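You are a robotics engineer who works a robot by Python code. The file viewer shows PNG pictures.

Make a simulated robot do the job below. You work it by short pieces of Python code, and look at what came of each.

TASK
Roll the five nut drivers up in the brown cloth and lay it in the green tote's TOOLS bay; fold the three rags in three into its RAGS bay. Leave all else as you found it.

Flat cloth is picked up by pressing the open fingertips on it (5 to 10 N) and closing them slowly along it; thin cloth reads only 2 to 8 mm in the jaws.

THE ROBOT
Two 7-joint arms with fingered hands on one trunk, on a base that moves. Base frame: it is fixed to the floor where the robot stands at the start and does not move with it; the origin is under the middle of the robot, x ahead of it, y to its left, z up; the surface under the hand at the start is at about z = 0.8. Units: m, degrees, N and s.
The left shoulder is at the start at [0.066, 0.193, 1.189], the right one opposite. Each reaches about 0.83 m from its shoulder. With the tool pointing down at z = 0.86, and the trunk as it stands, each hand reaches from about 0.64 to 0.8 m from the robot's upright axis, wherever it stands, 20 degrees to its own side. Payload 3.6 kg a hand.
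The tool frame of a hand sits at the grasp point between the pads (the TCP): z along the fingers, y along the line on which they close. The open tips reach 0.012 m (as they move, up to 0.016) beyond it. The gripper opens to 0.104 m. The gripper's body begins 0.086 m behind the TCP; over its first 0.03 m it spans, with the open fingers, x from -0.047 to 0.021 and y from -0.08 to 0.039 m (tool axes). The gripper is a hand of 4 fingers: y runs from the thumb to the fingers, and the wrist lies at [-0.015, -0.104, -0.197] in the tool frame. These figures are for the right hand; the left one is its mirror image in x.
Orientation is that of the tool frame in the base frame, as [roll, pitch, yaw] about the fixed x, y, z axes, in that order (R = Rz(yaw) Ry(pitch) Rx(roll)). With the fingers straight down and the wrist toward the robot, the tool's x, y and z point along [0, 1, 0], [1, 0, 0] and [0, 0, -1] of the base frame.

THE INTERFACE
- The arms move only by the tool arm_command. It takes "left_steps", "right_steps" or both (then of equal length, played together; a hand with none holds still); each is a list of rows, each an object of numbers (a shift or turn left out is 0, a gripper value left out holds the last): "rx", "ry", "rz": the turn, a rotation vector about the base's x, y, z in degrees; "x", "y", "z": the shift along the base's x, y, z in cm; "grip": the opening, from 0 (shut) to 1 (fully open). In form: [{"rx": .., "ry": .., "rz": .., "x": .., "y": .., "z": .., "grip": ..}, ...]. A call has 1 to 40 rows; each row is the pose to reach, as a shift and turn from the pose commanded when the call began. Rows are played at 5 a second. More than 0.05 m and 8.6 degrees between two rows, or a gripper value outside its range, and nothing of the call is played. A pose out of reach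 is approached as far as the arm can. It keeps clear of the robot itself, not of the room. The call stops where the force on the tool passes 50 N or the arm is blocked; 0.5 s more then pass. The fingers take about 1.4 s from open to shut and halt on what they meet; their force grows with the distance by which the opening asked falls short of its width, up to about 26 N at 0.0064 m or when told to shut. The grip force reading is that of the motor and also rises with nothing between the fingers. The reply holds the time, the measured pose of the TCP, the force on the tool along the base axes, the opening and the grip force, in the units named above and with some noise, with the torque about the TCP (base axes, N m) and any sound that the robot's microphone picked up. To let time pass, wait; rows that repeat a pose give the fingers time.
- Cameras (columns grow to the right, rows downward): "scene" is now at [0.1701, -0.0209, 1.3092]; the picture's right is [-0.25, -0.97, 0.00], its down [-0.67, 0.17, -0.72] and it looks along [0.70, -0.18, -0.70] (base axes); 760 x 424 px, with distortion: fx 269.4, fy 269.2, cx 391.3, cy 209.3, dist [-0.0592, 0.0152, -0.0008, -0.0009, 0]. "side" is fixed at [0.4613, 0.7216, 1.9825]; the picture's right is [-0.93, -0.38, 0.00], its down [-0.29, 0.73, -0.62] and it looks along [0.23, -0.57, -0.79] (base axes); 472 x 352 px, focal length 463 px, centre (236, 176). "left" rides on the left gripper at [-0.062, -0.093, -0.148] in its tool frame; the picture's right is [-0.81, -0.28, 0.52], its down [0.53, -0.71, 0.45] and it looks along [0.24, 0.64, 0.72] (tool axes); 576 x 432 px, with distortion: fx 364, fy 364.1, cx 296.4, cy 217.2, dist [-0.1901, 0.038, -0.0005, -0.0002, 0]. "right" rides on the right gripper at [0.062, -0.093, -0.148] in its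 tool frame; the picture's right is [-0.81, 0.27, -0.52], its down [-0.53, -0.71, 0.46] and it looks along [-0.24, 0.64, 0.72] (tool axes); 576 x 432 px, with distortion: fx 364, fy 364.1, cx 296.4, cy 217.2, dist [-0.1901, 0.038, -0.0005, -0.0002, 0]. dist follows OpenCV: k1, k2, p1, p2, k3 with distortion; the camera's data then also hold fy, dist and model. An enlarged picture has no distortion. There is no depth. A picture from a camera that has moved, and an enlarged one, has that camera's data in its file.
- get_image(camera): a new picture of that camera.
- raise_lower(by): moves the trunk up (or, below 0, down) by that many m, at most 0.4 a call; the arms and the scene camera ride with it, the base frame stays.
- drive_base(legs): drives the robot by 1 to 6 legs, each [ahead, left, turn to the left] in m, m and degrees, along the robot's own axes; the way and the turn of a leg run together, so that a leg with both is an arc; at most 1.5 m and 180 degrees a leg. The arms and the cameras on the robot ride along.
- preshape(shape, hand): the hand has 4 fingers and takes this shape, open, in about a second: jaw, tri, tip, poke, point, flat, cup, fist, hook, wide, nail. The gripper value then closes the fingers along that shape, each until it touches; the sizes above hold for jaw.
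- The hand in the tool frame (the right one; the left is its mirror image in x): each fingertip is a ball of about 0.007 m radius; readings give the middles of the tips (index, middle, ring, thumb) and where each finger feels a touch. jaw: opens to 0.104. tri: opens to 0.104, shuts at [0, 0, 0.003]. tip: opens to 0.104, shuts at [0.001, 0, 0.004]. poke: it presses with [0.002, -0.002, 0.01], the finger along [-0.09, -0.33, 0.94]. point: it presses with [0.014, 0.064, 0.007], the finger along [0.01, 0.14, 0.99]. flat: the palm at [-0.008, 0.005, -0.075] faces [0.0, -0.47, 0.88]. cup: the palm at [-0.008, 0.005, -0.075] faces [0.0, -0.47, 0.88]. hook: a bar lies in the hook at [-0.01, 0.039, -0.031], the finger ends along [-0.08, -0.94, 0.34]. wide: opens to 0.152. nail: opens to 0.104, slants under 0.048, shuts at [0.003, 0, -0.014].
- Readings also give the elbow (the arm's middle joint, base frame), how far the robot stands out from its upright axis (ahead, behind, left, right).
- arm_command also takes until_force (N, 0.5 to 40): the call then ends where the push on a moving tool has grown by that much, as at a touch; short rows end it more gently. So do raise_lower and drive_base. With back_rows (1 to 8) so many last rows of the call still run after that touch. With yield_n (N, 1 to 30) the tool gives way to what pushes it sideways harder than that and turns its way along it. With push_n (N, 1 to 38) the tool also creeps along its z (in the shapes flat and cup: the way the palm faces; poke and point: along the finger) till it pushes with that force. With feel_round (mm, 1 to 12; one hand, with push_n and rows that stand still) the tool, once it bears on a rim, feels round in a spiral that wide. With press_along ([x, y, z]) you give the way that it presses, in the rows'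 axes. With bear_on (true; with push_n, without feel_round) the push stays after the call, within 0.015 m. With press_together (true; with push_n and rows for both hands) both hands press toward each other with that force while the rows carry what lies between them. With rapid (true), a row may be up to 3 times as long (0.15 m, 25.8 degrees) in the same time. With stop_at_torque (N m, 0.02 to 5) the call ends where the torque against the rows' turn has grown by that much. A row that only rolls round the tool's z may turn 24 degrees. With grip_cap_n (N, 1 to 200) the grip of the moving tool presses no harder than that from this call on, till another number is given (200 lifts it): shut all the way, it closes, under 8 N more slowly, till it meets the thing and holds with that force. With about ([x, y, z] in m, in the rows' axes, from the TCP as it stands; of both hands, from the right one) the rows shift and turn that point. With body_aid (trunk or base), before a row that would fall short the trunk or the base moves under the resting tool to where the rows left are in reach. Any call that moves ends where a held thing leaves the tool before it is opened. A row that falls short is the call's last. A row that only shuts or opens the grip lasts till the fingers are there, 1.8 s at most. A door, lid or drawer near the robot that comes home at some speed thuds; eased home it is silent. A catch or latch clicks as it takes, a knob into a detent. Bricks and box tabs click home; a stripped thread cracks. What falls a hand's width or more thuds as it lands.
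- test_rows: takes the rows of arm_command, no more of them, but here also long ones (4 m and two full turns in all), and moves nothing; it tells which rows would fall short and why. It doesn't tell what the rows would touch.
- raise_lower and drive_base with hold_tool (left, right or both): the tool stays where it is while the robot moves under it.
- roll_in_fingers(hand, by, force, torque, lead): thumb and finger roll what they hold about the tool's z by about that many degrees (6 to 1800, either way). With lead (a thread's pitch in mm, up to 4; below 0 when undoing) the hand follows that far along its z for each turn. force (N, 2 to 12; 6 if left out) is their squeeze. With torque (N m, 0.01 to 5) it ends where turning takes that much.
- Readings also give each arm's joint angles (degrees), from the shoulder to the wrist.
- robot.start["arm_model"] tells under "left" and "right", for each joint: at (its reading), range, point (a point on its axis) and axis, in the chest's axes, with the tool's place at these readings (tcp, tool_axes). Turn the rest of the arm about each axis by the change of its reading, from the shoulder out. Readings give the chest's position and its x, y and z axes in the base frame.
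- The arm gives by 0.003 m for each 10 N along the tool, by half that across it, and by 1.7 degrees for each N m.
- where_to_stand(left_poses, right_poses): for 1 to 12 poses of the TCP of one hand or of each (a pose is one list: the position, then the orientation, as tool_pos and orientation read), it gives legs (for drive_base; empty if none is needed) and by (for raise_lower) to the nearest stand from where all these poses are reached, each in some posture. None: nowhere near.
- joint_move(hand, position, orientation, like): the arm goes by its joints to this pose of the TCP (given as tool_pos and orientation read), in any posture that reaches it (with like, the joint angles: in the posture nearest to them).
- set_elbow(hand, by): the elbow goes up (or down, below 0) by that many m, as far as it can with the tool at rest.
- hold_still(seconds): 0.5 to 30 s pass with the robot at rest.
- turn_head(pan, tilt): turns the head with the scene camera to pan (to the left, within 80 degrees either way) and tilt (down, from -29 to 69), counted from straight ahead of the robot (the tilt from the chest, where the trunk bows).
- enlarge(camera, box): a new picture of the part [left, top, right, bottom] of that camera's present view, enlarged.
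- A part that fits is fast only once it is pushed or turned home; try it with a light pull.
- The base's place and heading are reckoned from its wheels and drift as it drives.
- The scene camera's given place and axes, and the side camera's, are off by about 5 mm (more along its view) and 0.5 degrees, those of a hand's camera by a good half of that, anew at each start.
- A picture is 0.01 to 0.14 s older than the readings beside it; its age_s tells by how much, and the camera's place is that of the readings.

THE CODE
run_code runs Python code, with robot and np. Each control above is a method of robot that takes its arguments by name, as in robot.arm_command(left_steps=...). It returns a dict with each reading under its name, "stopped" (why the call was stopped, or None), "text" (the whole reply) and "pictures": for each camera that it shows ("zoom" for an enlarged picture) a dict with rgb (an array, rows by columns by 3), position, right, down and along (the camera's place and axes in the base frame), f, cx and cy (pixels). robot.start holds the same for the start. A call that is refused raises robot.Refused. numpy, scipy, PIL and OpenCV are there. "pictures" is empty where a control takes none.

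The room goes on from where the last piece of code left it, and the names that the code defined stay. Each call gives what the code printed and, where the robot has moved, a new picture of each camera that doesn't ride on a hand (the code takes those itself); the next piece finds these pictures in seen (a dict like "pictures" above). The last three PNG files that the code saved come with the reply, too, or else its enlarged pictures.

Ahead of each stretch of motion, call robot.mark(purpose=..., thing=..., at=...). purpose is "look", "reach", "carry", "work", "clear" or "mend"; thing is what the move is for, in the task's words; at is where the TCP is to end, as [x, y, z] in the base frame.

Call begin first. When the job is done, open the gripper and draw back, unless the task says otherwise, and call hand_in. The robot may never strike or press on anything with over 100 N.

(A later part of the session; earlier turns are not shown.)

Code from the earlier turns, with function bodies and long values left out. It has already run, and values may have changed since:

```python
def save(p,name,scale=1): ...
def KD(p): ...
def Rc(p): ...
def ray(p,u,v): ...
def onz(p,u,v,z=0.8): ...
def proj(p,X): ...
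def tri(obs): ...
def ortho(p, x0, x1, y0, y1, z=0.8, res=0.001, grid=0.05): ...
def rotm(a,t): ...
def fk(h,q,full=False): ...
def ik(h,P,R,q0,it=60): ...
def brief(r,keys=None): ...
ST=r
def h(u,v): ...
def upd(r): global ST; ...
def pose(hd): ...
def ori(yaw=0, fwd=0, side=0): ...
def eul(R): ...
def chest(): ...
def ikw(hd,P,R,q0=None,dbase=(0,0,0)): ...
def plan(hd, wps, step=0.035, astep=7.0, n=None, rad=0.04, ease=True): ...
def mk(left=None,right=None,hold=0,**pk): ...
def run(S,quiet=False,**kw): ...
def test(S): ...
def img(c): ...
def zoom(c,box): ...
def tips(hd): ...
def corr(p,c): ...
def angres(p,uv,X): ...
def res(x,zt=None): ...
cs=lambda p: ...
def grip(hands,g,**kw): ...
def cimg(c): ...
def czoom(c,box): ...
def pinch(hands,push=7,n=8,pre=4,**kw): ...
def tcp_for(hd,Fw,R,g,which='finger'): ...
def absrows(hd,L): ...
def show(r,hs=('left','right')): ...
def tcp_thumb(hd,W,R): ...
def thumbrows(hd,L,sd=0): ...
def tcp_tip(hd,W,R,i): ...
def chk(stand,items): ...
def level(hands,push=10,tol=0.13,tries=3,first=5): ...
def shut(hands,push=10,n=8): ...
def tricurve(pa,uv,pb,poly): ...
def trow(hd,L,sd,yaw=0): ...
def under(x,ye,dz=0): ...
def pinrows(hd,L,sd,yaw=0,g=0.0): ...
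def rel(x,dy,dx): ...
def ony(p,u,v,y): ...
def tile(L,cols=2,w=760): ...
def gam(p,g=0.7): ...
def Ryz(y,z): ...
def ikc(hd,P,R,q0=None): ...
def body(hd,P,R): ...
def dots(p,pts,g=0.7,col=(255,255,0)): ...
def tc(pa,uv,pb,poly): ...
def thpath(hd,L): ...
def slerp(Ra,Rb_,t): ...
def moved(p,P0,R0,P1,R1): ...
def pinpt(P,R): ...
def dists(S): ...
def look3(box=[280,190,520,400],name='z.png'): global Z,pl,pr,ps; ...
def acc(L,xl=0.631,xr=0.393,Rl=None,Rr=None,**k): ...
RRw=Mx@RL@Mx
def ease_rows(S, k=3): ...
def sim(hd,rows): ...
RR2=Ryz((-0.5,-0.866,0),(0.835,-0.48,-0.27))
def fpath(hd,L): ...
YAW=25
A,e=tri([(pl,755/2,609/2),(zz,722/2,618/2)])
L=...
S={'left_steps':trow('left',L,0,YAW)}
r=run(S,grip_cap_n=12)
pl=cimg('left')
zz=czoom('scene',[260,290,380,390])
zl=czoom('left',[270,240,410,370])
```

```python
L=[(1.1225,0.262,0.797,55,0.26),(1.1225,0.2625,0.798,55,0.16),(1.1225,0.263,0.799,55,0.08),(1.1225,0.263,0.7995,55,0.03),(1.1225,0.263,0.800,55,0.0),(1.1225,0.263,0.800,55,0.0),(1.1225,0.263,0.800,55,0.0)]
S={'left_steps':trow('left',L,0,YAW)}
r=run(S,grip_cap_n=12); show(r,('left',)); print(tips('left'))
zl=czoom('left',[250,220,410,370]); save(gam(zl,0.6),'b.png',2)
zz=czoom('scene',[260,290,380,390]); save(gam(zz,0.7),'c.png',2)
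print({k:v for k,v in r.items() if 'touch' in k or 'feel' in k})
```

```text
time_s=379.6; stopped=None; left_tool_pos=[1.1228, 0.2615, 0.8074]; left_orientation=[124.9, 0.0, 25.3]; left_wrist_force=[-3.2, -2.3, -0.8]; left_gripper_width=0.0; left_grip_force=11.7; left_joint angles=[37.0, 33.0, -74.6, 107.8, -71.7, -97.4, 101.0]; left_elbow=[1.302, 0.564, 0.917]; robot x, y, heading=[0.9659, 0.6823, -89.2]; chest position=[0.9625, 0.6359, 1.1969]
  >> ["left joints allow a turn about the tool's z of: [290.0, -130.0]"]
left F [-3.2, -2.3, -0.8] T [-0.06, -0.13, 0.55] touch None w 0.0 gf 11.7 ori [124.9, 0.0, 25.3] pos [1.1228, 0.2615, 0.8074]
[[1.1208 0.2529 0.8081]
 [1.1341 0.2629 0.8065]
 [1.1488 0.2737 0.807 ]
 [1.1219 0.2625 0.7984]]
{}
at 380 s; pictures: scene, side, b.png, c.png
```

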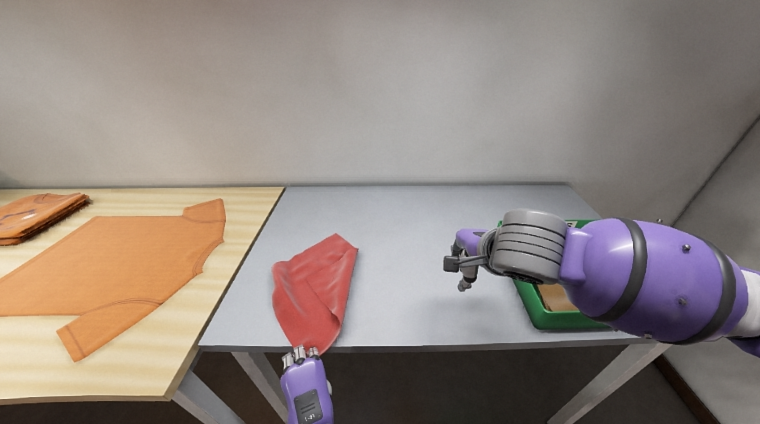

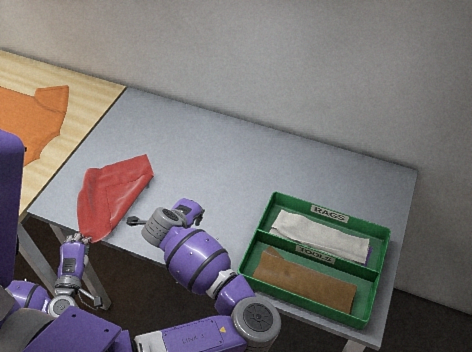

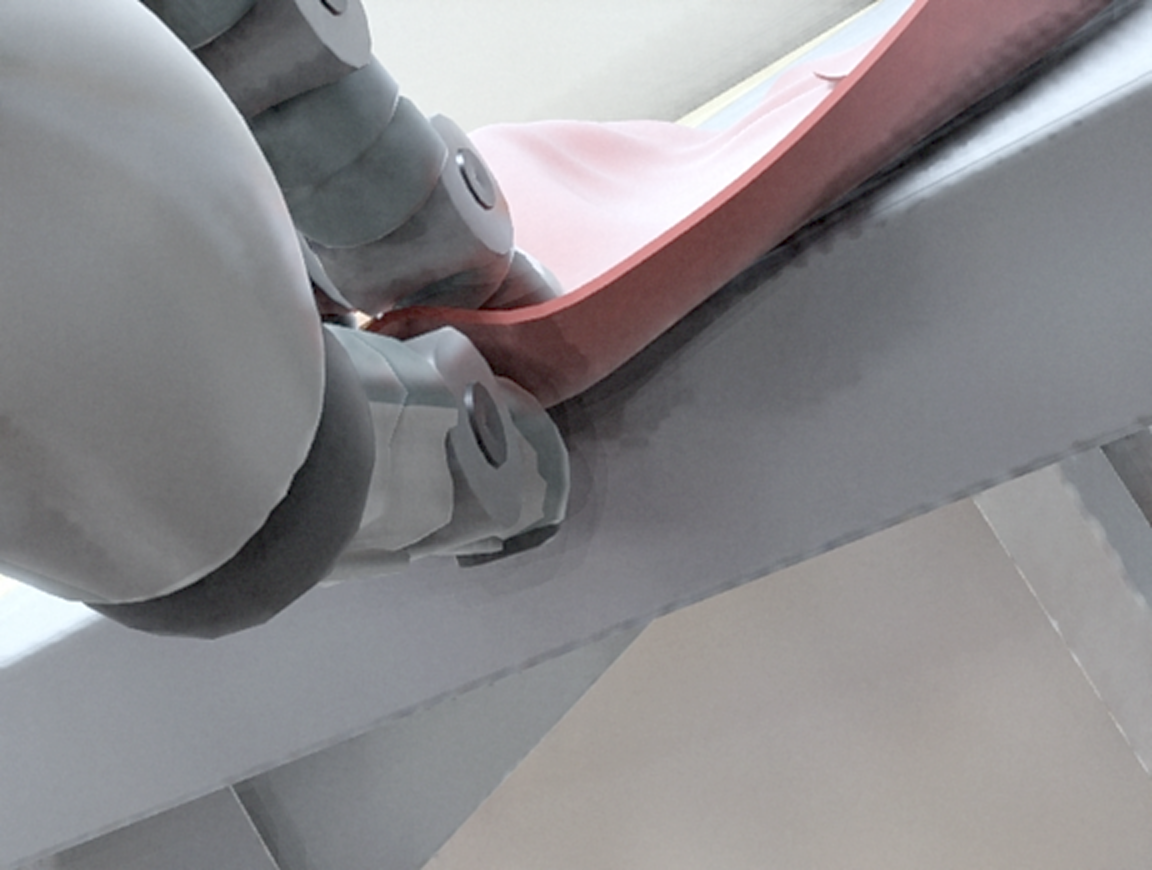

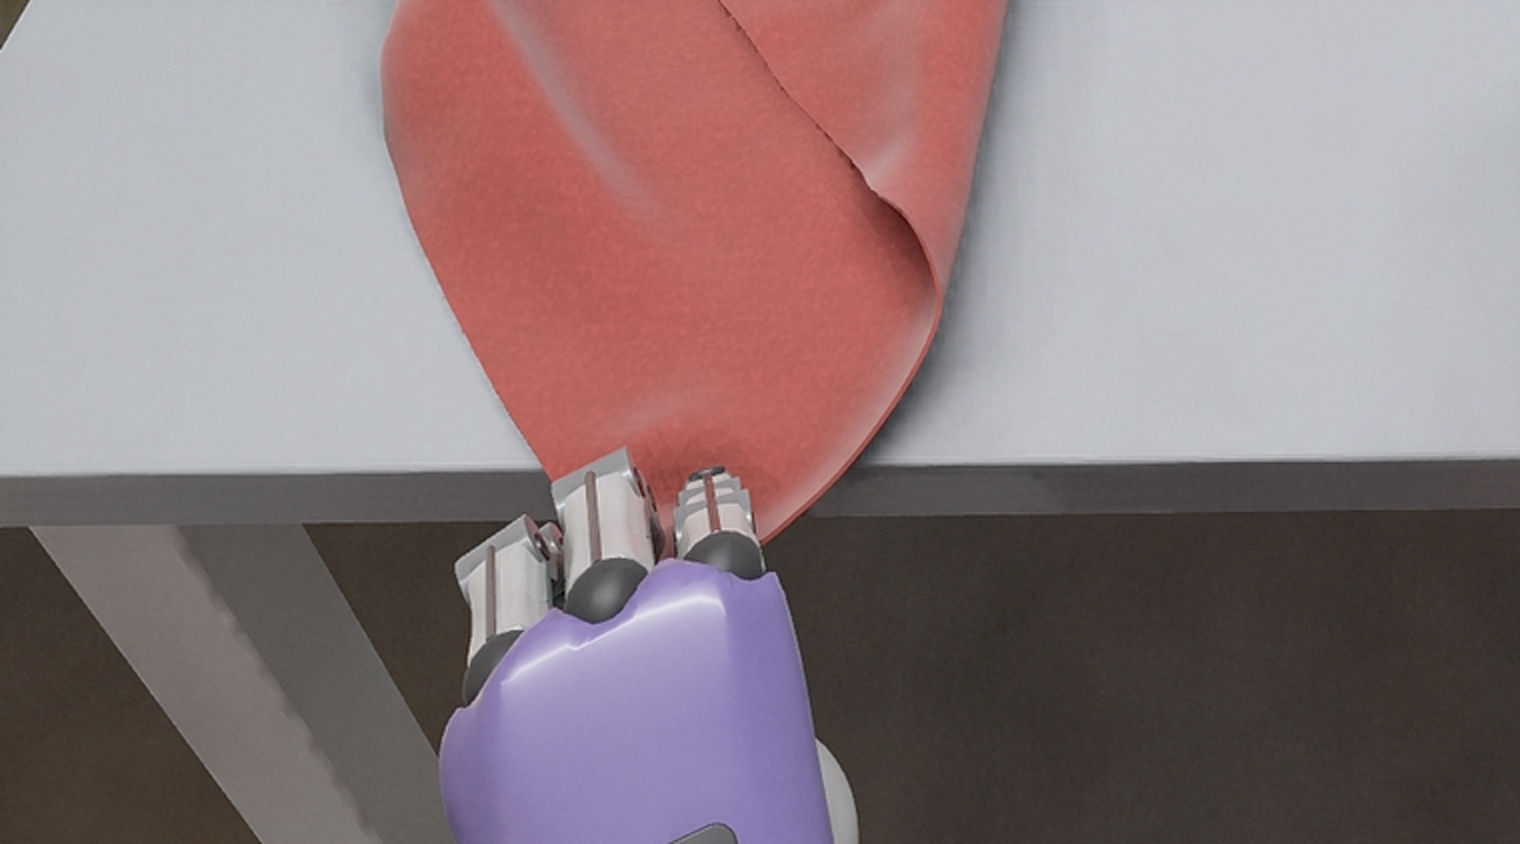

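```python
for k,v in list(globals().items()):
    if isinstance(v,np.ndarray) and v.shape==(3,3) and abs(np.linalg.det(v)-1)<1e-3:
        print(k,'y',np.round(v[:,1],2),'z',np.round(v[:,2],2))
print(pose('right'), ST['right_joint angles'])
q0=[60,60,-63,100,25,-58,60]
for P in ([1.05,0.12,1.26],[1.05,0.15,1.26],[1.0,0.12,1.26],[1.08,0.10,1.26]):
  for yaw,f in ((0,20),(0,40),(-45,20),(-45,40),(-90,20),(-90,40),(-90,0)):
    print(P,yaw,f,ikc('left',np.array(P),ori(yaw,f,0),q0))
```

```text
CR y [0. 1. 0.] z [0.44 0.   0.9 ]
R0 y [1. 0. 0.] z [ 0.  0. -1.]
R y [-0.13 -0.99  0.03] z [-0.09 -0.02 -1.  ]
R00 y [ 0.02 -1.    0.  ] z [ 0.  0. -1.]
Rw y [ 0.21 -0.79  0.57] z [ 0.15 -0.55 -0.82]
R0_ y [ 0.   -0.82  0.58] z [ 0.   -0.58 -0.82]
RL y [ 0.64 -0.77  0.  ] z [-0.74 -0.62 -0.25]
RR y [-0.   -1.    0.03] z [ 0.26 -0.03 -0.97]
_ y [ 0.26 -0.96 -0.06] z [-0.02  0.05 -1.  ]
Rb y [-0.8  -0.58  0.15] z [ 0.25 -0.55 -0.8 ]
Rh y [ 0.   -0.82  0.57] z [ 0.   -0.57 -0.82]
R1 y [ 0.77 -0.28  0.58] z [ 0.54 -0.2  -0.82]
RRn y [ 0.67 -0.47  0.57] z [ 0.47 -0.33 -0.82]
D y [0.26 0.97 0.  ] z [ 0. -0.  1.]
RLa y [-0.9   0.07  0.42] z [-0.42  0.04 -0.91]
RRa y [-0.5  -0.87  0.  ] z [ 0.84 -0.48 -0.27]
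RLb y [ 0.   -0.96  0.28] z [-0.07 -0.27 -0.96]
RRb y [ 0.   -0.96  0.28] z [ 0.07 -0.27 -0.96]
RLf y [-0.07 -0.99  0.1 ] z [-0.04 -0.1  -0.99]
RRf y [ 0.   -0.99  0.1 ] z [ 0.05 -0.1  -0.99]
RRw y [-0.64 -0.77  0.  ] z [ 0.74 -0.62 -0.25]
Ra y [ 0.29 -0.62  0.73] z [ 0.31 -0.66 -0.68]
Rw2 y [ 0.39 -0.73  0.56] z [ 0.26 -0.49 -0.83]
RL0 y [-0.   -0.82  0.57] z [-0.   -0.57 -0.82]
RLn y [-0.9   0.08  0.42] z [-0.42  0.04 -0.91]
RRs y [ 0. -1.  0.] z [ 0.96  0.   -0.27]
RR2 y [-0.5  -0.87 -0.  ] z [ 0.83 -0.48 -0.27]
Rm y [-0.1  -0.99  0.03] z [-0.04 -0.03 -1.  ]
Rr1 y [-0.71 -0.5   0.5 ] z [-0.41 -0.29 -0.87]
Rp y [-0.14 -0.99  0.03] z [-0.09 -0.01 -1.  ]
Ri y [ 0.29 -0.62  0.73] z [ 0.31 -0.66 -0.68]
(array([0.8418, 0.1674, 0.9266]), array([[ 0.9986,  0.0067,  0.0529],
       [ 0.0105, -0.9974, -0.0709],
       [ 0.0523,  0.0714, -0.9961]])) [91.4, 49.6, -75.1, 122.4, 35.8, -78.4, 73.7]
[1.05, 0.12, 1.26] 0 20 (array([ 118.,   26.,  -48.,  105.,   44., -107.,   52.]), np.float64(0.0), array([1.275, 0.332, 1.216]))
[1.05, 0.12, 1.26] 0 40 (array([ 109.,   30.,  -49.,  122.,   25., -100.,   56.]), np.float64(0.0), array([1.297, 0.341, 1.172]))
[1.05, 0.12, 1.26] -45 20 (array([116.,  37., -45.,  94.,  83., -78.,   9.]), np.float64(0.0), array([1.332, 0.362, 1.206]))
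[1.05, 0.12, 1.26] -45 40 (array([105.,  49., -44., 108.,  80., -52.,  12.]), np.float64(0.0), array([1.38 , 0.403, 1.165]))
[1.05, 0.12, 1.26] -90 20 (array([124.,  25., -49.,  52., 118., -96., -48.]), np.float64(0.0001), array([1.272, 0.335, 1.243]))
[1.05, 0.12, 1.26] -90 40 (array([113.,  32., -45.,  60., 131., -83., -52.]), np.float64(0.0), array([1.306, 0.346, 1.191]))
[1.05, 0.12, 1.26] -90 0 (array([ 133.,   16.,  -54.,   42.,  104., -108.,  -50.]), np.float64(0.0), array([1.221, 0.331, 1.289]))
[1.05, 0.15, 1.26] 0 20 (array([ 119.,   27.,  -47.,  111.,   47., -112.,   56.]), np.float64(0.0), array([1.281, 0.335, 1.218]))
[1.05, 0.15, 1.26] 0 40 (array([ 110.,   31.,  -48.,  127.,   27., -105.,   58.]), np.float64(0.0), array([1.3  , 0.343, 1.175]))
[1.05, 0.15, 1.26] -45 20 (array([115.,  40., -43., 101.,  84., -80.,  13.]), np.float64(0.0), array([1.345, 0.371, 1.203]))
[1.05, 0.15, 1.26] -45 40 (array([104.,  52., -42., 115.,  79., -53.,  17.]), np.float64(0.0), array([1.392, 0.417, 1.165]))
[1.05, 0.15, 1.26] -90 20 (array([121.,  30., -48.,  65., 119., -93., -42.]), np.float64(0.0), array([1.298, 0.344, 1.227]))
[1.05, 0.15, 1.26] -90 40 (array([110.,  37., -44.,  72., 132., -79., -47.]), np.float64(0.0), array([1.33 , 0.36 , 1.178]))
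[1.05, 0.15, 1.26] -90 0 (array([ 129.,   22.,  -52.,   57.,  107., -106.,  -41.]), np.float64(0.0), array([1.252, 0.334, 1.271]))
[1.0, 0.12, 1.26] 0 20 (array([ 119.,   18.,  -50.,  101.,   41., -109.,   55.]), np.float64(0.0), array([1.233, 0.319, 1.222]))
[1.0, 0.12, 1.26] 0 40 (array([ 111.,   22.,  -52.,  118.,   20., -104.,   58.]), np.float64(0.0), array([1.252, 0.323, 1.178]))
[1.0, 0.12, 1.26] -45 20 (array([116.,  31., -46.,  94.,  78., -79.,  14.]), np.float64(0.0), array([1.3  , 0.343, 1.208]))
[1.0, 0.12, 1.26] -45 40 (array([106.,  41., -45., 109.,  70., -55.,  20.]), np.float64(0.0), array([1.349, 0.375, 1.164]))
[1.0, 0.12, 1.26] -90 20 (array([123.,  21., -50.,  54., 115., -92., -45.]), np.float64(0.0001), array([1.248, 0.326, 1.242]))
[1.0, 0.12, 1.26] -90 40 (array([112.,  28., -45.,  64., 128., -78., -49.]), np.float64(0.0002), array([1.286, 0.336, 1.188]))
[1.0, 0.12, 1.26] -90 0 (array([ 133.,   10.,  -54.,   40.,  103., -105.,  -47.]), np.float64(0.0003), array([1.191, 0.327, 1.292]))
[1.08, 0.1, 1.26] 0 20 (array([ 117.,   29.,  -47.,  102.,   45., -103.,   48.]), np.float64(0.0), array([1.294, 0.34 , 1.213]))
[1.08, 0.1, 1.26] 0 40 (array([108.,  35., -47., 119.,  27., -94.,  53.]), np.float64(0.0003), array([1.32 , 0.354, 1.167]))
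[1.08, 0.1, 1.26] -45 20 (array([116.,  39., -45.,  88.,  86., -78.,   2.]), np.float64(0.0), array([1.339, 0.367, 1.208]))
[1.08, 0.1, 1.26] -45 40 (array([105.,  50., -44., 102.,  87., -51.,   3.]), np.float64(0.0), array([1.386, 0.409, 1.167]))
[1.08, 0.1, 1.26] -90 20 (array([ 127.,   23.,  -50.,   38.,  117., -101.,  -57.]), np.float64(0.0002), array([1.258, 0.334, 1.262]))
[1.08, 0.1, 1.26] -90 40 (array([117.,  30., -45.,  47., 131., -91., -58.]), np.float64(0.0), array([1.295, 0.341, 1.209]))
[1.08, 0.1, 1.26] -90 0 (array([ 137.,   11.,  -57.,   23.,  101., -111.,  -63.]), np.float64(0.0002), array([1.196, 0.336, 1.313]))
at 380 s; pictures: none, as the robot has not moved
```

```python
RLn=ori(-92,28,0)
PW=np.array([0.885,0.185,1.05])
print(ikc('right',PW,RRw))
S=ease_rows(mk(left=[([1.12,0.245,0.86],ori(17,50,0),0.0),([1.10,0.16,1.03],ori(-25,38,0),0.0),([1.05,0.12,1.19],ori(-68,30,0),0.0),([1.025,0.11,1.27],RLn,0.0)],
      right=[(PW,RRw,0.36)],step=0.03,astep=6.5,rad=0.05),4)
print(len(S['left_steps']));test(S)
print(sim('left',S['left_steps'])[::2]);print(sim('right',S['right_steps'])[::3])
print(robot.start['arm_model']['left']['range'])
```

```text
(array([ 59.,  53., -54., 142., -11., -68., 149.]), np.float64(0.0), array([0.536, 0.487, 1.024]))
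25
every row is in reach
left fingertips at the last pose, as now bent (base frame): [[1.02, 0.117, 1.267], [1.022, 0.099, 1.267], [1.024, 0.082, 1.27], [1.03, 0.11, 1.263]]
right fingertips at the last pose, as now bent (base frame): [[0.876, 0.165, 1.055], [0.873, 0.169, 1.038], [0.866, 0.173, 1.023], [0.901, 0.199, 1.049]]
[[ 37.  33. -75. 108. -71. -97. 101.   0.]
 [ 38.  35. -74. 112. -70. -96.  99.   0.]
 [ 42.  43. -72. 125. -60. -88.  92.   0.]
 [ 49.  53. -69. 135. -44. -77.  86.   0.]
 [ 60.  61. -64. 139. -22. -62.  81.   0.]
 [ 75.  67. -62. 135.   4. -44.  71.   0.]
 [ 93.  69. -69. 128.  37. -31.  48.   0.]
 [112.  66. -80. 117.  83. -26.   8.   0.]
 [116.  58. -74. 102. 115. -39. -23.   0.]
 [119.  47. -69.  85. 128. -57. -38.   0.]
 [124.  35. -66.  64. 134. -75. -49.   0.]
 [128.  27. -65.  50. 136. -86. -55.   0.]
 [128.  26. -65.  47. 137. -88. -56.   0.]]
[[ 91.  50. -75. 122.  36. -78.  74.   0.]
 [ 90.  51. -74. 124.  35. -77.  76.   0.]
 [ 87.  55. -70. 128.  32. -72.  87.   0.]
 [ 82.  58. -66. 132.  27. -68.  99.   0.]
 [ 77.  60. -63. 135.  20. -64. 113.   0.]
 [ 70.  59. -59. 139.  10. -63. 126.   0.]
 [ 64.  57. -56. 141.  -1. -65. 139.   0.]
 [ 59.  54. -54. 142. -10. -67. 148.   0.]
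 [ 59.  53. -54. 142. -11. -68. 149.   0.]]
[[-66.0, 170.0], [-23.0, 147.0], [-147.0, 147.0], [2.0, 144.0], [-164.0, 164.0], [-115.0, 115.0], [-172.0, 172.0]]
at 380 s; pictures: scene, side
```

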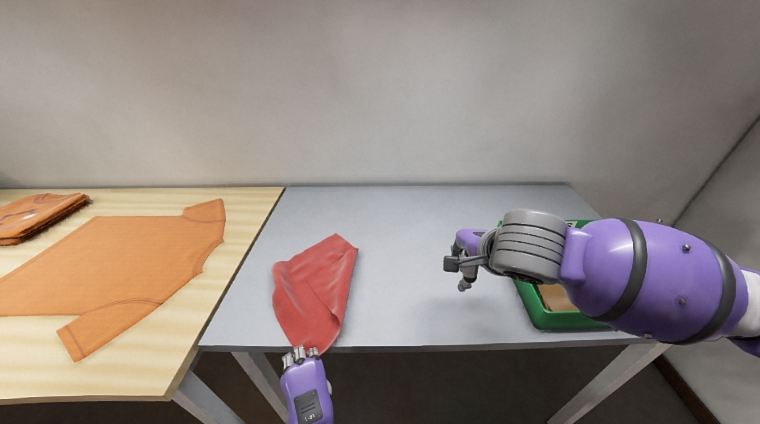

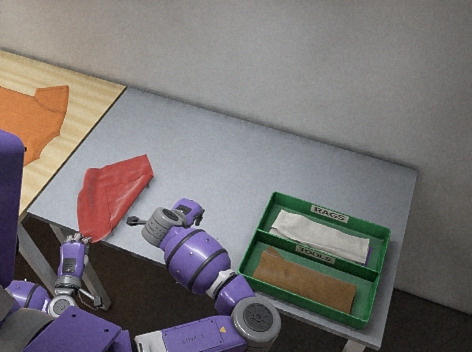

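```python
RLn=ori(-92,25,0)
PW=np.array([0.885,0.16,1.04])
S=ease_rows(mk(left=[([1.12,0.24,0.86],ori(19,47,0),0.0),([1.10,0.15,1.03],ori(-18,27,0),0.0),([1.05,0.115,1.19],ori(-62,22,0),0.0),([1.025,0.11,1.27],RLn,0.0)],
      right=[(PW,RRw,0.36)],step=0.03,astep=6.5,rad=0.05),4)
print(len(S['left_steps']));test(S)
print(sim('left',S['left_steps'])[::3]);print(sim('right',S['right_steps'])[-1])
robot.mark(purpose='carry',thing='red rag: lift it by one corner so it hangs free',at=[1.025,0.11,1.27])
r=run(S,grip_cap_n=12); show(r)
look3([280,130,480,340])
```

```text
26
every row is in reach
left fingertips at the last pose, as now bent (base frame): [[1.02, 0.117, 1.267], [1.022, 0.099, 1.266], [1.024, 0.082, 1.27], [1.03, 0.11, 1.263]]
right fingertips at the last pose, as now bent (base frame): [[0.876, 0.14, 1.045], [0.873, 0.144, 1.028], [0.866, 0.148, 1.013], [0.901, 0.174, 1.039]]
[[ 37.  33. -74. 108. -71. -97. 101.   0.]
 [ 39.  37. -72. 118. -64. -94.  94.   0.]
 [ 50.  48. -64. 136. -34. -82.  79.   0.]
 [ 69.  57. -55. 137.   9. -67.  64.   0.]
 [ 88.  59. -54. 125.  48. -54.  39.   0.]
 [102.  53. -54. 109.  83. -55.   6.   0.]
 [111.  41. -51.  86. 105. -69. -22.   0.]
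 [119.  28. -49.  60. 117. -86. -43.   0.]
 [124.  21. -48.  46. 119. -95. -51.   0.]]
[ 59.  51. -52. 137. -10. -63. 148.   0.]
time_s=385.2; stopped=None; left_tool_pos=[1.0257, 0.1101, 1.2695]; left_orientation=[154.7, 0.1, -92.1]; left_wrist_force=[0.9, 0.4, 0.8]; left_gripper_width=0.0; left_grip_force=11.6; left_joint angles=[123.9, 20.5, -47.0, 45.3, 118.7, -95.6, -51.8]; left_elbow=[1.248, 0.327, 1.246]; right_tool_pos=[0.885, 0.1601, 1.04]; right_orientation=[178.8, -75.6, -38.4]; right_wrist_force=[-0.3, 0.5, 0.0]; right_gripper_width=0.0377; right_grip_force=0.0; right_joint angles=[58.1, 50.7, -51.6, 136.6, -10.3, -62.8, 147.3]; right_elbow=[0.545, 0.484, 1.014]; robot x, y, heading=[0.9659, 0.6823, -89.2]; chest position=[0.9625, 0.6358, 1.1965]
  >> ["left joints allow a turn about the tool's z of: [10.0, -170.0]", "right joints allow a turn about the tool's z of: [90.0, -70.0]"]
left F [0.9, 0.4, 0.8] T [-0.04, -0.02, 0.11] touch None w 0.0 gf 11.6 ori [154.7, 0.1, -92.1] pos [1.0257, 0.1101, 1.2695]
right F [-0.3, 0.5, 0.0] T [-0.04, 0.0, 0.04] touch None w 0.0377 gf 0.0 ori [178.8, -75.6, -38.4] pos [0.885, 0.1601, 1.04]
tile cell 576 432 [(432, 576), (432, 576)]
at 386 s; pictures: scene, side, z.png, lr.png
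```

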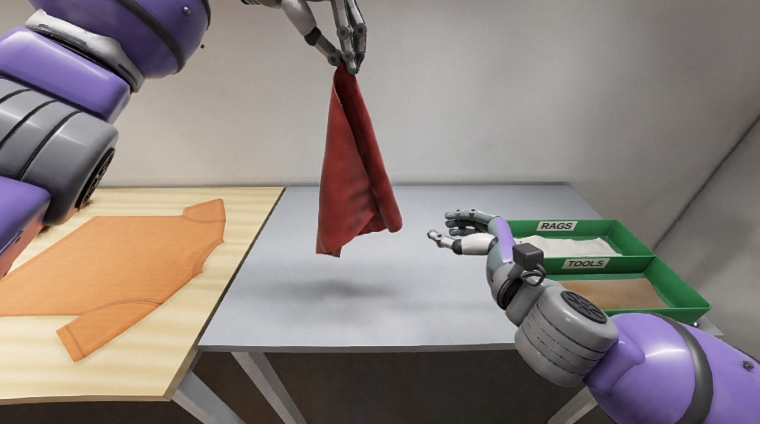

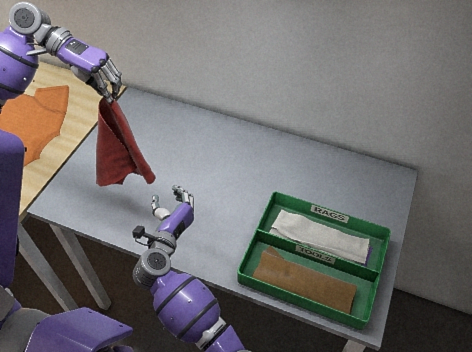

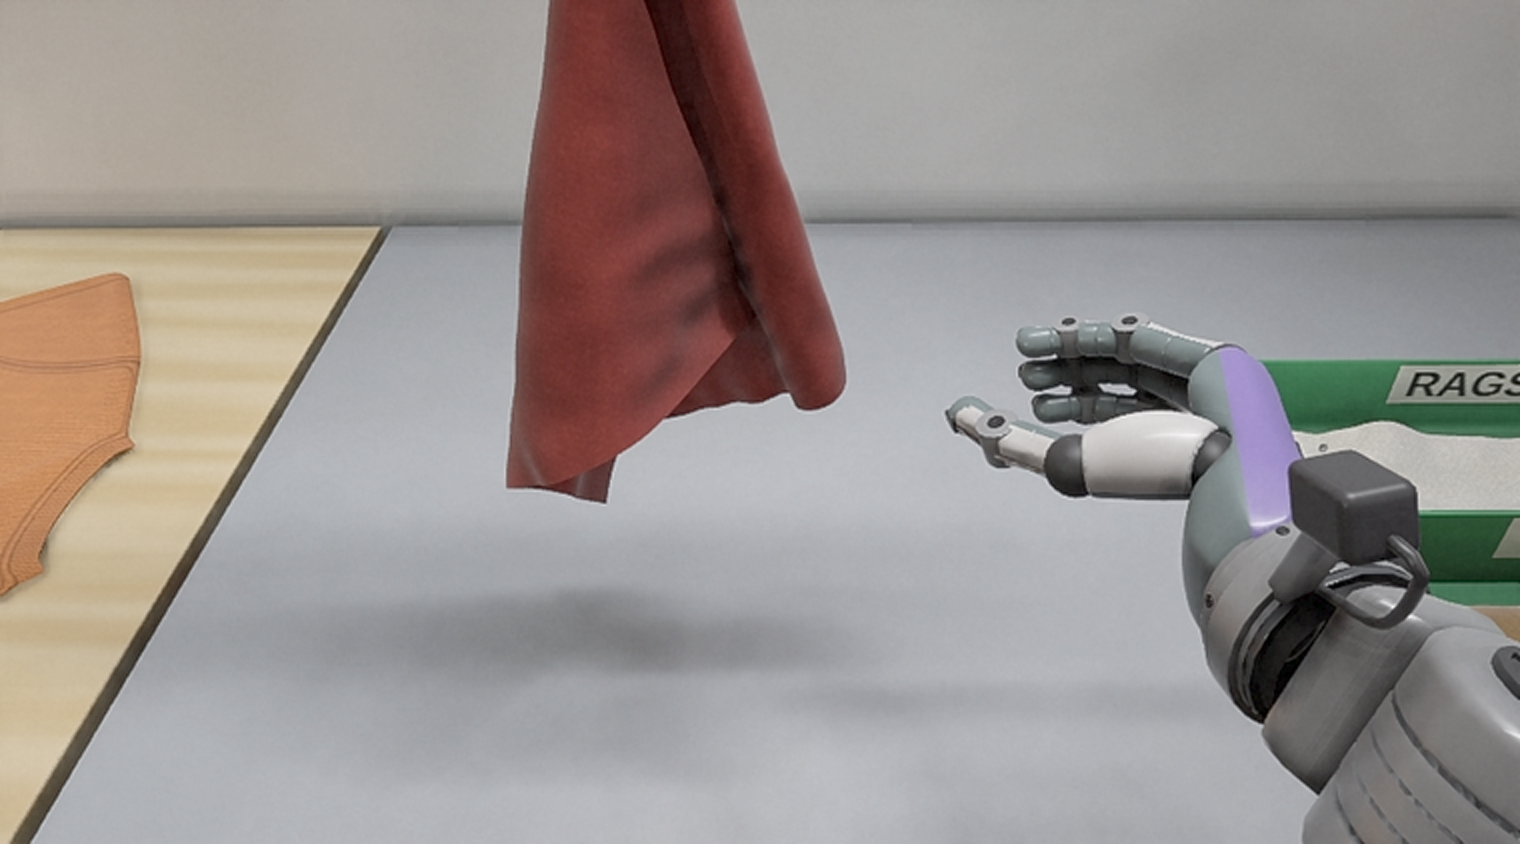

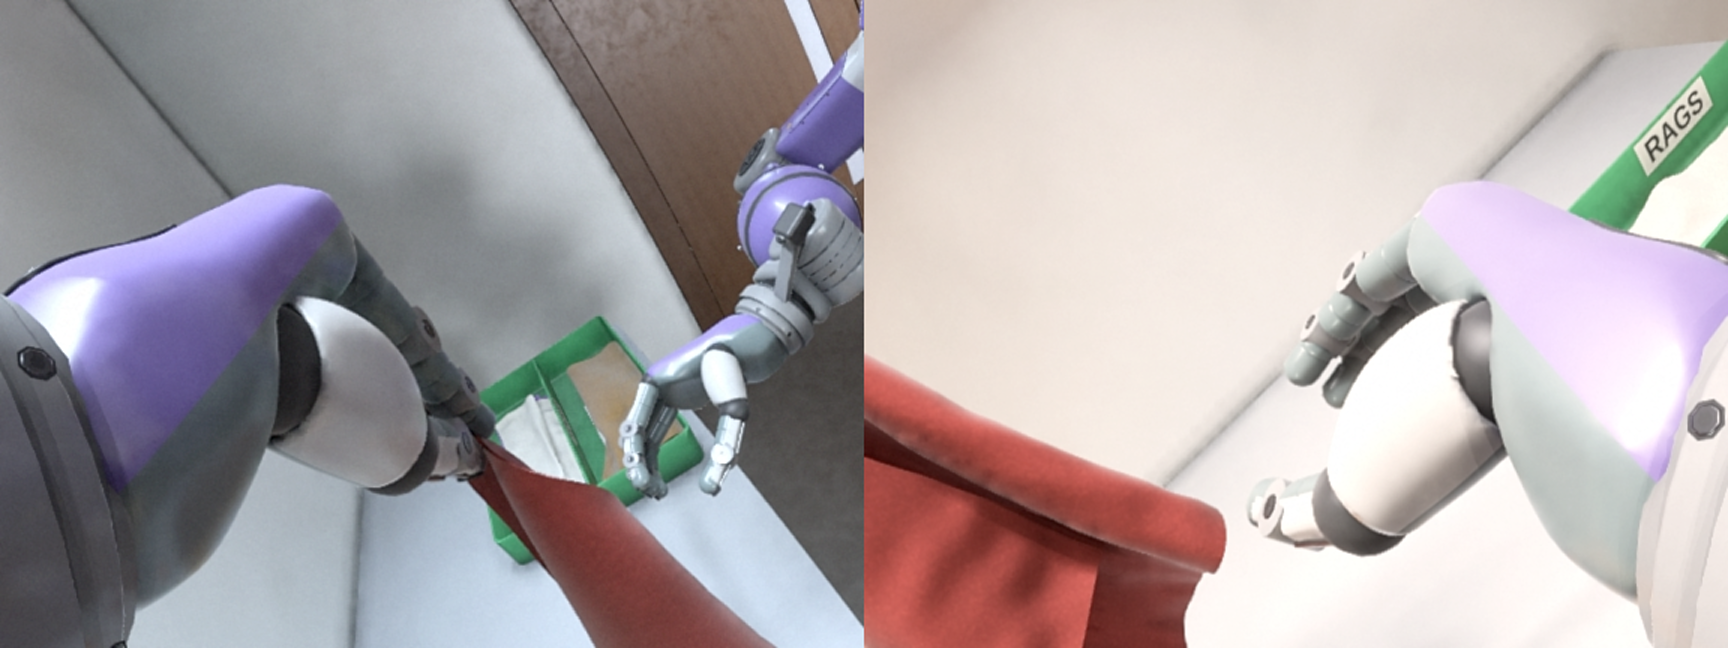

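```python
import time
time.sleep(2.5)
z1=czoom('scene',[270,140,450,270]); save(gam(z1,0.5),'a.png',2)
z2=czoom('right',[0,200,300,432]); save(gam(z2,0.8),'b.png',2)
z3=czoom('side',[70,80,200,200]); save(gam(z3,0.55),'c.png',2)
print(z1['rgb'].shape,z2['rgb'].shape,z3['rgb'].shape)
```

```text
(422, 760, 3) (435, 576, 3) (352, 472, 3)
at 389 s; pictures: a.png, b.png, c.png
```

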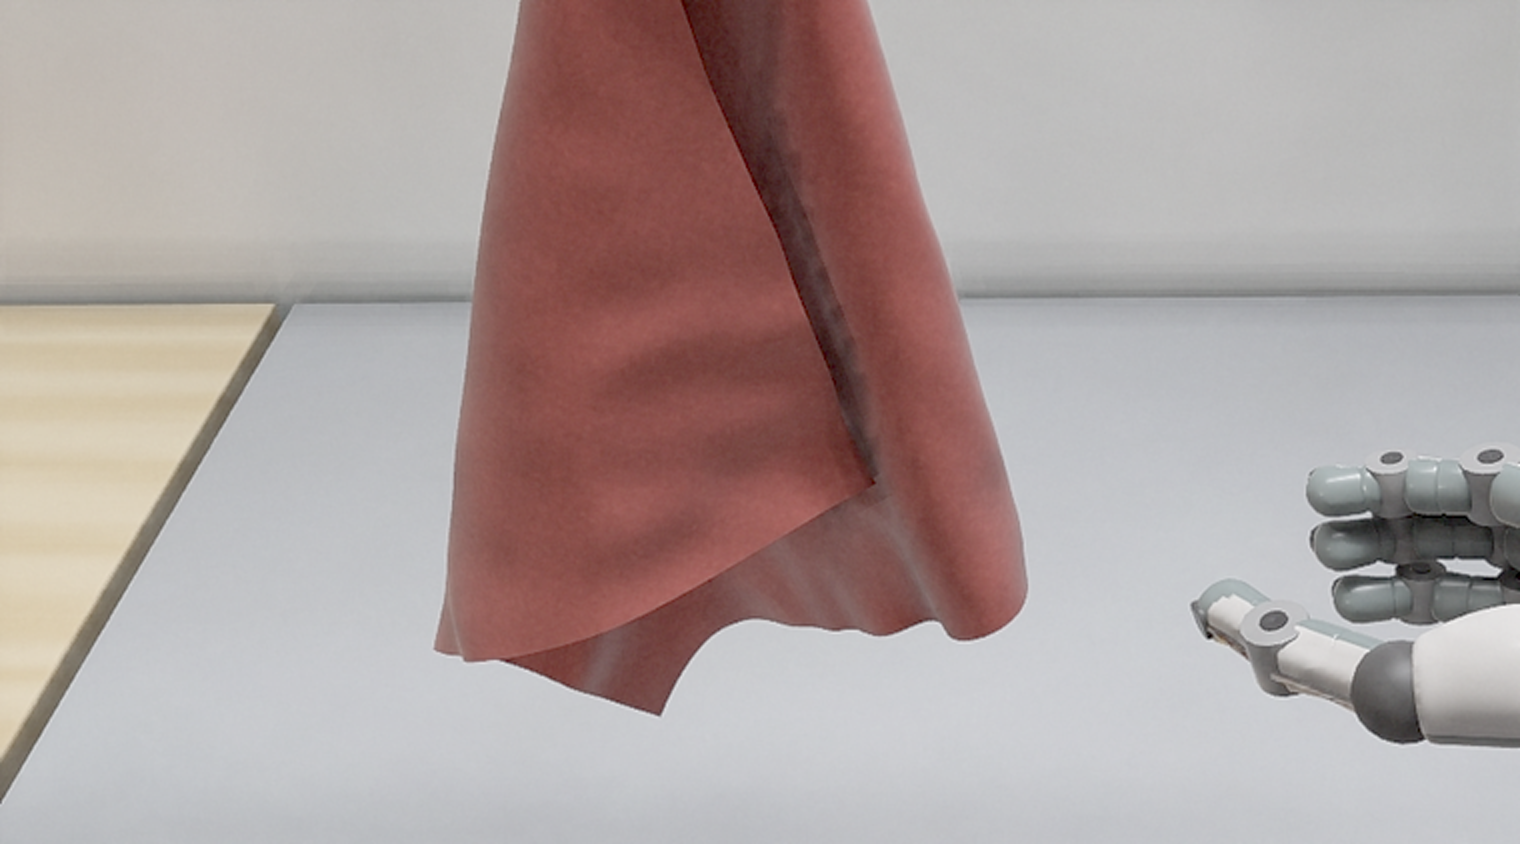

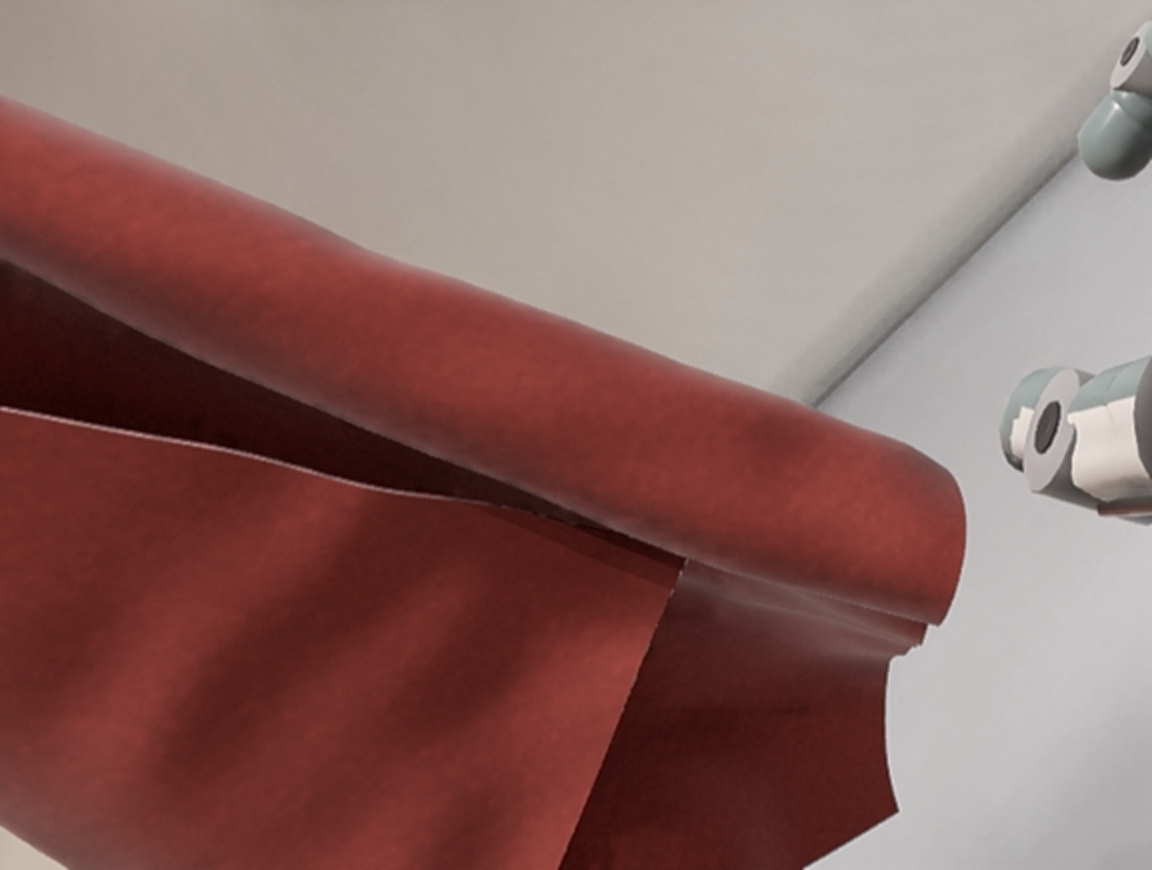

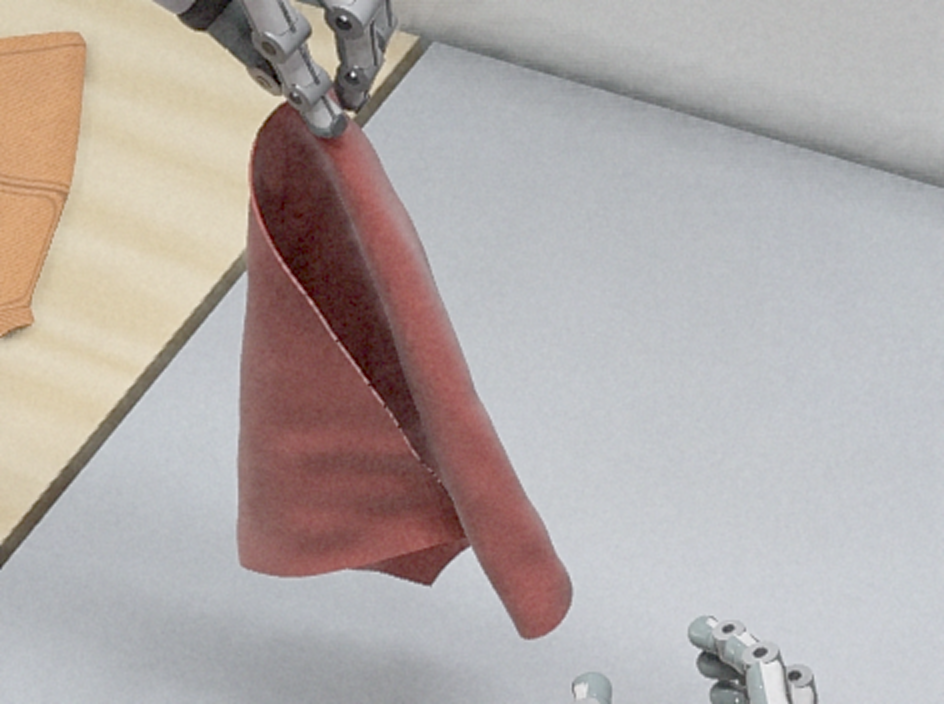

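```python
print('B',tri([(z1,876/2,483/2),(z2,686/2,560/2)]))
print('C',tri([(z1,660/2,716/2),(z2,899/2,812/2)]))
hemR=np.array([(0,408),(120,432),(250,458),(380,490),(480,503),(580,525),(686,560)])/2
for uv in [(690,20),(715,95),(745,165),(780,240),(810,315),(840,400)]:
    print('hem',uv,tc(z1,np.array(uv)/2,z2,hemR))
botR=np.array([(686,560),(650,645),(610,745),(560,868)])/2
for uv in [(830,508),(780,538),(720,572),(660,603)]:
    print('bot',uv,tc(z1,np.array(uv)/2,z2,botR))
rollR=np.array([(880,440),(930,458),(958,485),(966,520),(960,570),(940,624),(925,622)])/2
for uv in [(1027,590),(1010,625),(965,640),(945,632)]:
    print('roll',uv,tc(z1,np.array(uv)/2,z2,rollR))
print(z1['position'],z2['position'])
```

```text
B (array([0.9942, 0.1288, 1.0393]), [0.0017, 0.0017])
C (array([1.0751, 0.0797, 0.9021]), [0.0014, 0.0014])
hem (690, 20) (array([1.0408, 0.1087, 1.1539]), 0.011)
hem (715, 95) (array([1.0306, 0.124 , 1.1479]), 0.0045)
hem (745, 165) (array([1.0206, 0.1369, 1.1405]), 0.0)
hem (780, 240) (array([1.0137, 0.1366, 1.1205]), 0.0001)
hem (810, 315) (array([1.0078, 0.1356, 1.0987]), 0.0)
hem (840, 400) (array([1.0022, 0.1295, 1.069 ]), 0.0)
bot (830, 508) (array([1.0066, 0.1289, 1.0329]), 0.0001)
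bot (780, 538) (array([1.0198, 0.1372, 1.0289]), 0.0)
bot (720, 572) (array([1.0355, 0.1452, 1.0236]), 0.0001)
bot (660, 603) (array([1.0518, 0.1489, 1.0168]), 0.001)
roll (1027, 590) (array([0.9522, 0.1284, 1.0032]), 0.0)
roll (1010, 625) (array([0.9571, 0.1394, 0.9997]), 0.0)
roll (965, 640) (array([0.9697, 0.1358, 0.9907]), 0.0)
roll (945, 632) (array([0.9758, 0.1221, 0.9815]), 0.0)
[0.9644 0.5005 1.3227] [0.8452 0.3124 1.134 ]
at 389 s; pictures: none, as the robot has not moved
```

```python
z1=czoom('scene',[270,40,450,200]); save(gam(z1,0.5),'a.png',2)
z4=czoom('left',[290,270,540,432]); save(gam(z4,0.6),'b.png',2)
z3=czoom('side',[70,80,200,200])
print(proj(z3,tips('left'))*2, proj(z3,tips('right'))*2)
print(proj(z3,[[0.9942, 0.1288, 1.0393],[1.0751, 0.0797, 0.9021],[1.0206, 0.1369, 1.1405]])*2)
```

```text
[[300.6409 129.2217]
 [324.5536 100.172 ]
 [339.3315  67.744 ]
 [299.0353 118.5881]] [[685.9005 636.3467]
 [695.8586 664.8045]
 [708.3153 698.8146]
 [576.8168 693.5958]]
[[451.4748 546.3863]
 [408.1302 598.2952]
 [342.551  389.9536]]
at 389 s; pictures: a.png, b.png
```

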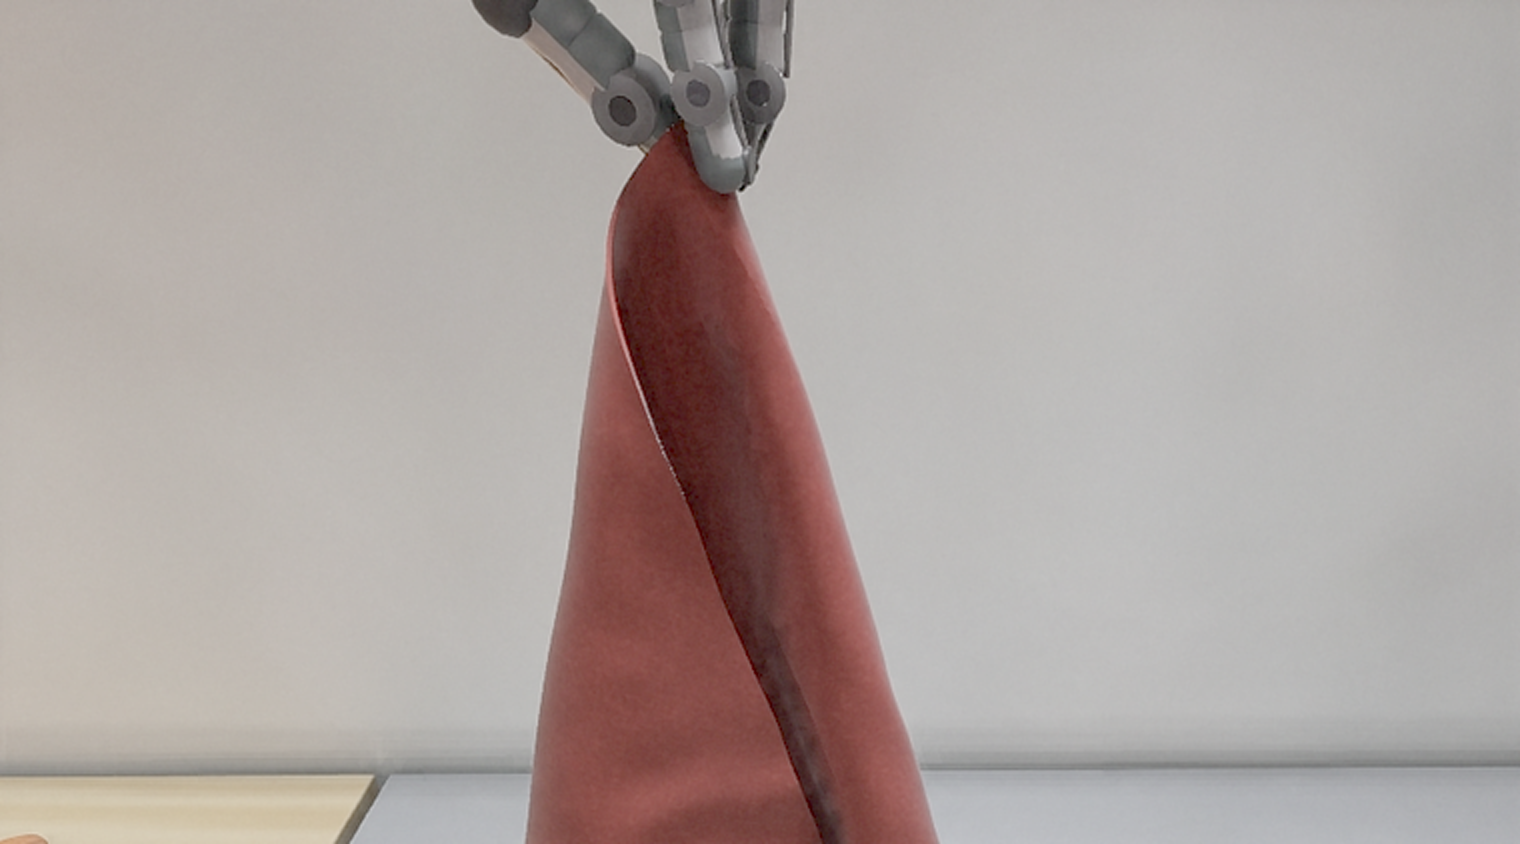

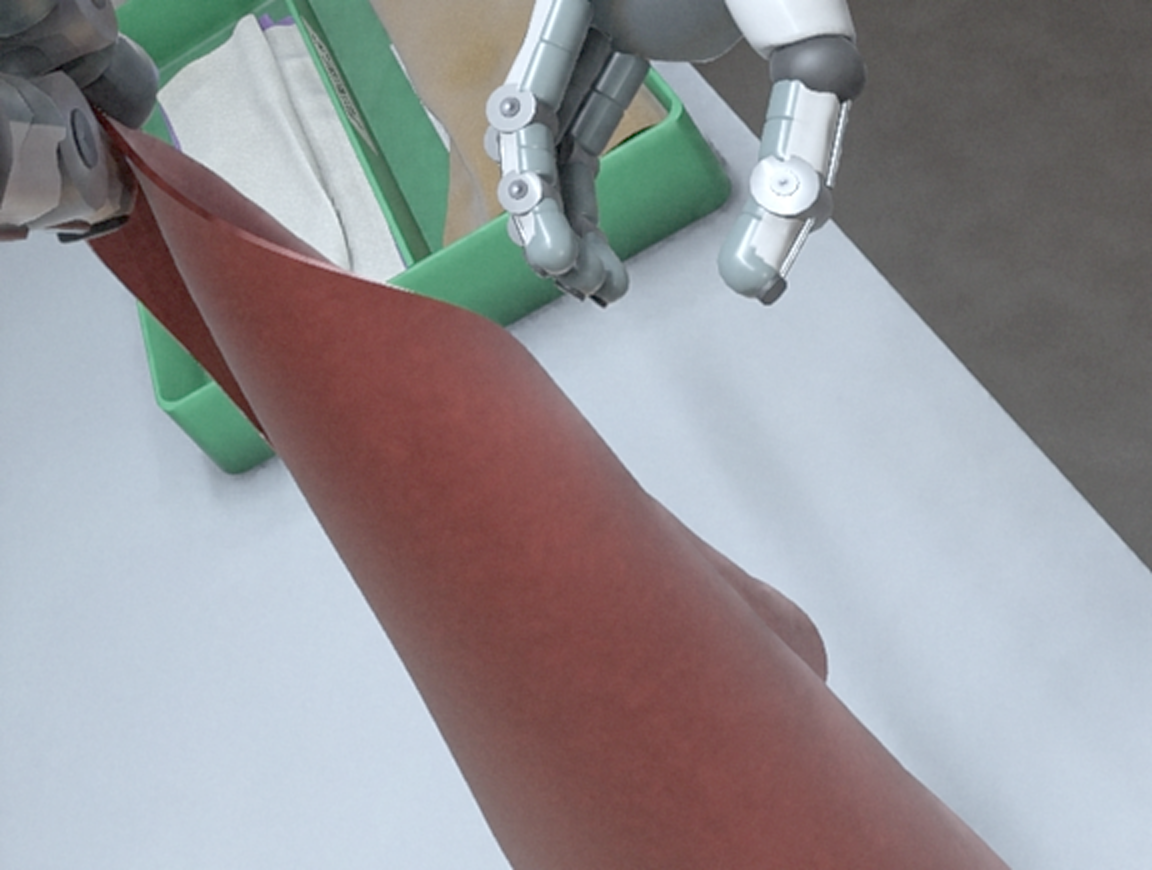

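```python
hemS=(np.array([(262,125),(252,160),(254,200),(268,240),(300,290),(340,345),(380,400),(415,450),(445,490),(465,535)])-np.array([20,-8]))/2
for uv in [(612,260),(625,335),(650,420),(680,490),(710,570),(745,650),(780,720)]:
    print(uv,tc(z1,np.array(uv)/2,z3,hemS), ony(z1,uv[0]/2,uv[1]/2,0.14))
# fold (roll) axis from its outline: right outline in the scene picture and its middle in the right picture
rollmid=np.array([(0,175),(250,285),(500,395),(750,490),(900,545)])/2
for uv in [(820,600),(850,700),(880,800)]:
    print('roll',tc(z1,np.array(uv)/2,z2,rollmid))
for R_ in (RRw,RR2):
    for W in ([1.04,0.125,1.16],[1.01,0.138,1.04]):
        P=tcp_for('right',W,R_,0.36,'finger');print(np.round(P,3),ikc('right',P,R_))
print(np.round(RRw,2),np.round(RR2,2)); print(ST['right_fingertips'])
```

```text
(612, 260) (array([1.0474, 0.1308, 1.2485]), 0.0) [1.0453 0.14   1.2504]
(625, 335) (array([1.0449, 0.1382, 1.2325]), 0.0) [1.0444 0.14   1.2329]
(650, 420) (array([1.0407, 0.1401, 1.2118]), 0.0) [1.0407 0.14   1.2118]
(680, 490) (array([1.0348, 0.1402, 1.1932]), 0.0001) [1.0349 0.14   1.1932]
(710, 570) (array([1.0297, 0.137 , 1.1694]), 0.0002) [1.029  0.14   1.1705]
(745, 650) (array([1.0219, 0.1351, 1.1436]), 0.0001) [1.0213 0.14   1.1462]
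(780, 720) (array([1.0133, 0.1344, 1.1201]), 0.0001) [1.0127 0.14   1.1233]
roll (array([1.0011, 0.1165, 1.1512]), 0.0001)
roll (array([0.9929, 0.1224, 1.1207]), 0.0001)
roll (array([0.9842, 0.1284, 1.0879]), 0.0001)
[1.056 0.145 1.172] (array([ 85.,  11., -57., 124.,  -4., -94., 134.]), np.float64(0.0002), array([0.736, 0.342, 1.039]))
[1.026 0.158 1.052] (array([ 66.,  21., -62., 127., -19., -80., 139.]), np.float64(0.0003), array([0.684, 0.412, 0.966]))
[1.052 0.148 1.172] (array([ 86.,  19., -55., 126.,   8., -83., 132.]), np.float64(0.0), array([0.695, 0.344, 1.05 ]))
[1.022 0.161 1.052] (array([ 68.,  29., -60., 128.,  -8., -69., 137.]), np.float64(0.0), array([0.645, 0.413, 0.984]))
[[ 0.19 -0.64  0.74]
 [-0.16 -0.77 -0.62]
 [ 0.97  0.   -0.25]] [[ 0.23 -0.5   0.83]
 [-0.13 -0.87 -0.48]
 [ 0.96 -0.   -0.27]]
[[0.0058, 0.025, 0.0036], [-0.0113, 0.0259, 0.0039], [-0.0288, 0.0264, 0.0002], [0.0002, -0.0268, 0.0033]]
at 389 s; pictures: none, as the robot has not moved
```

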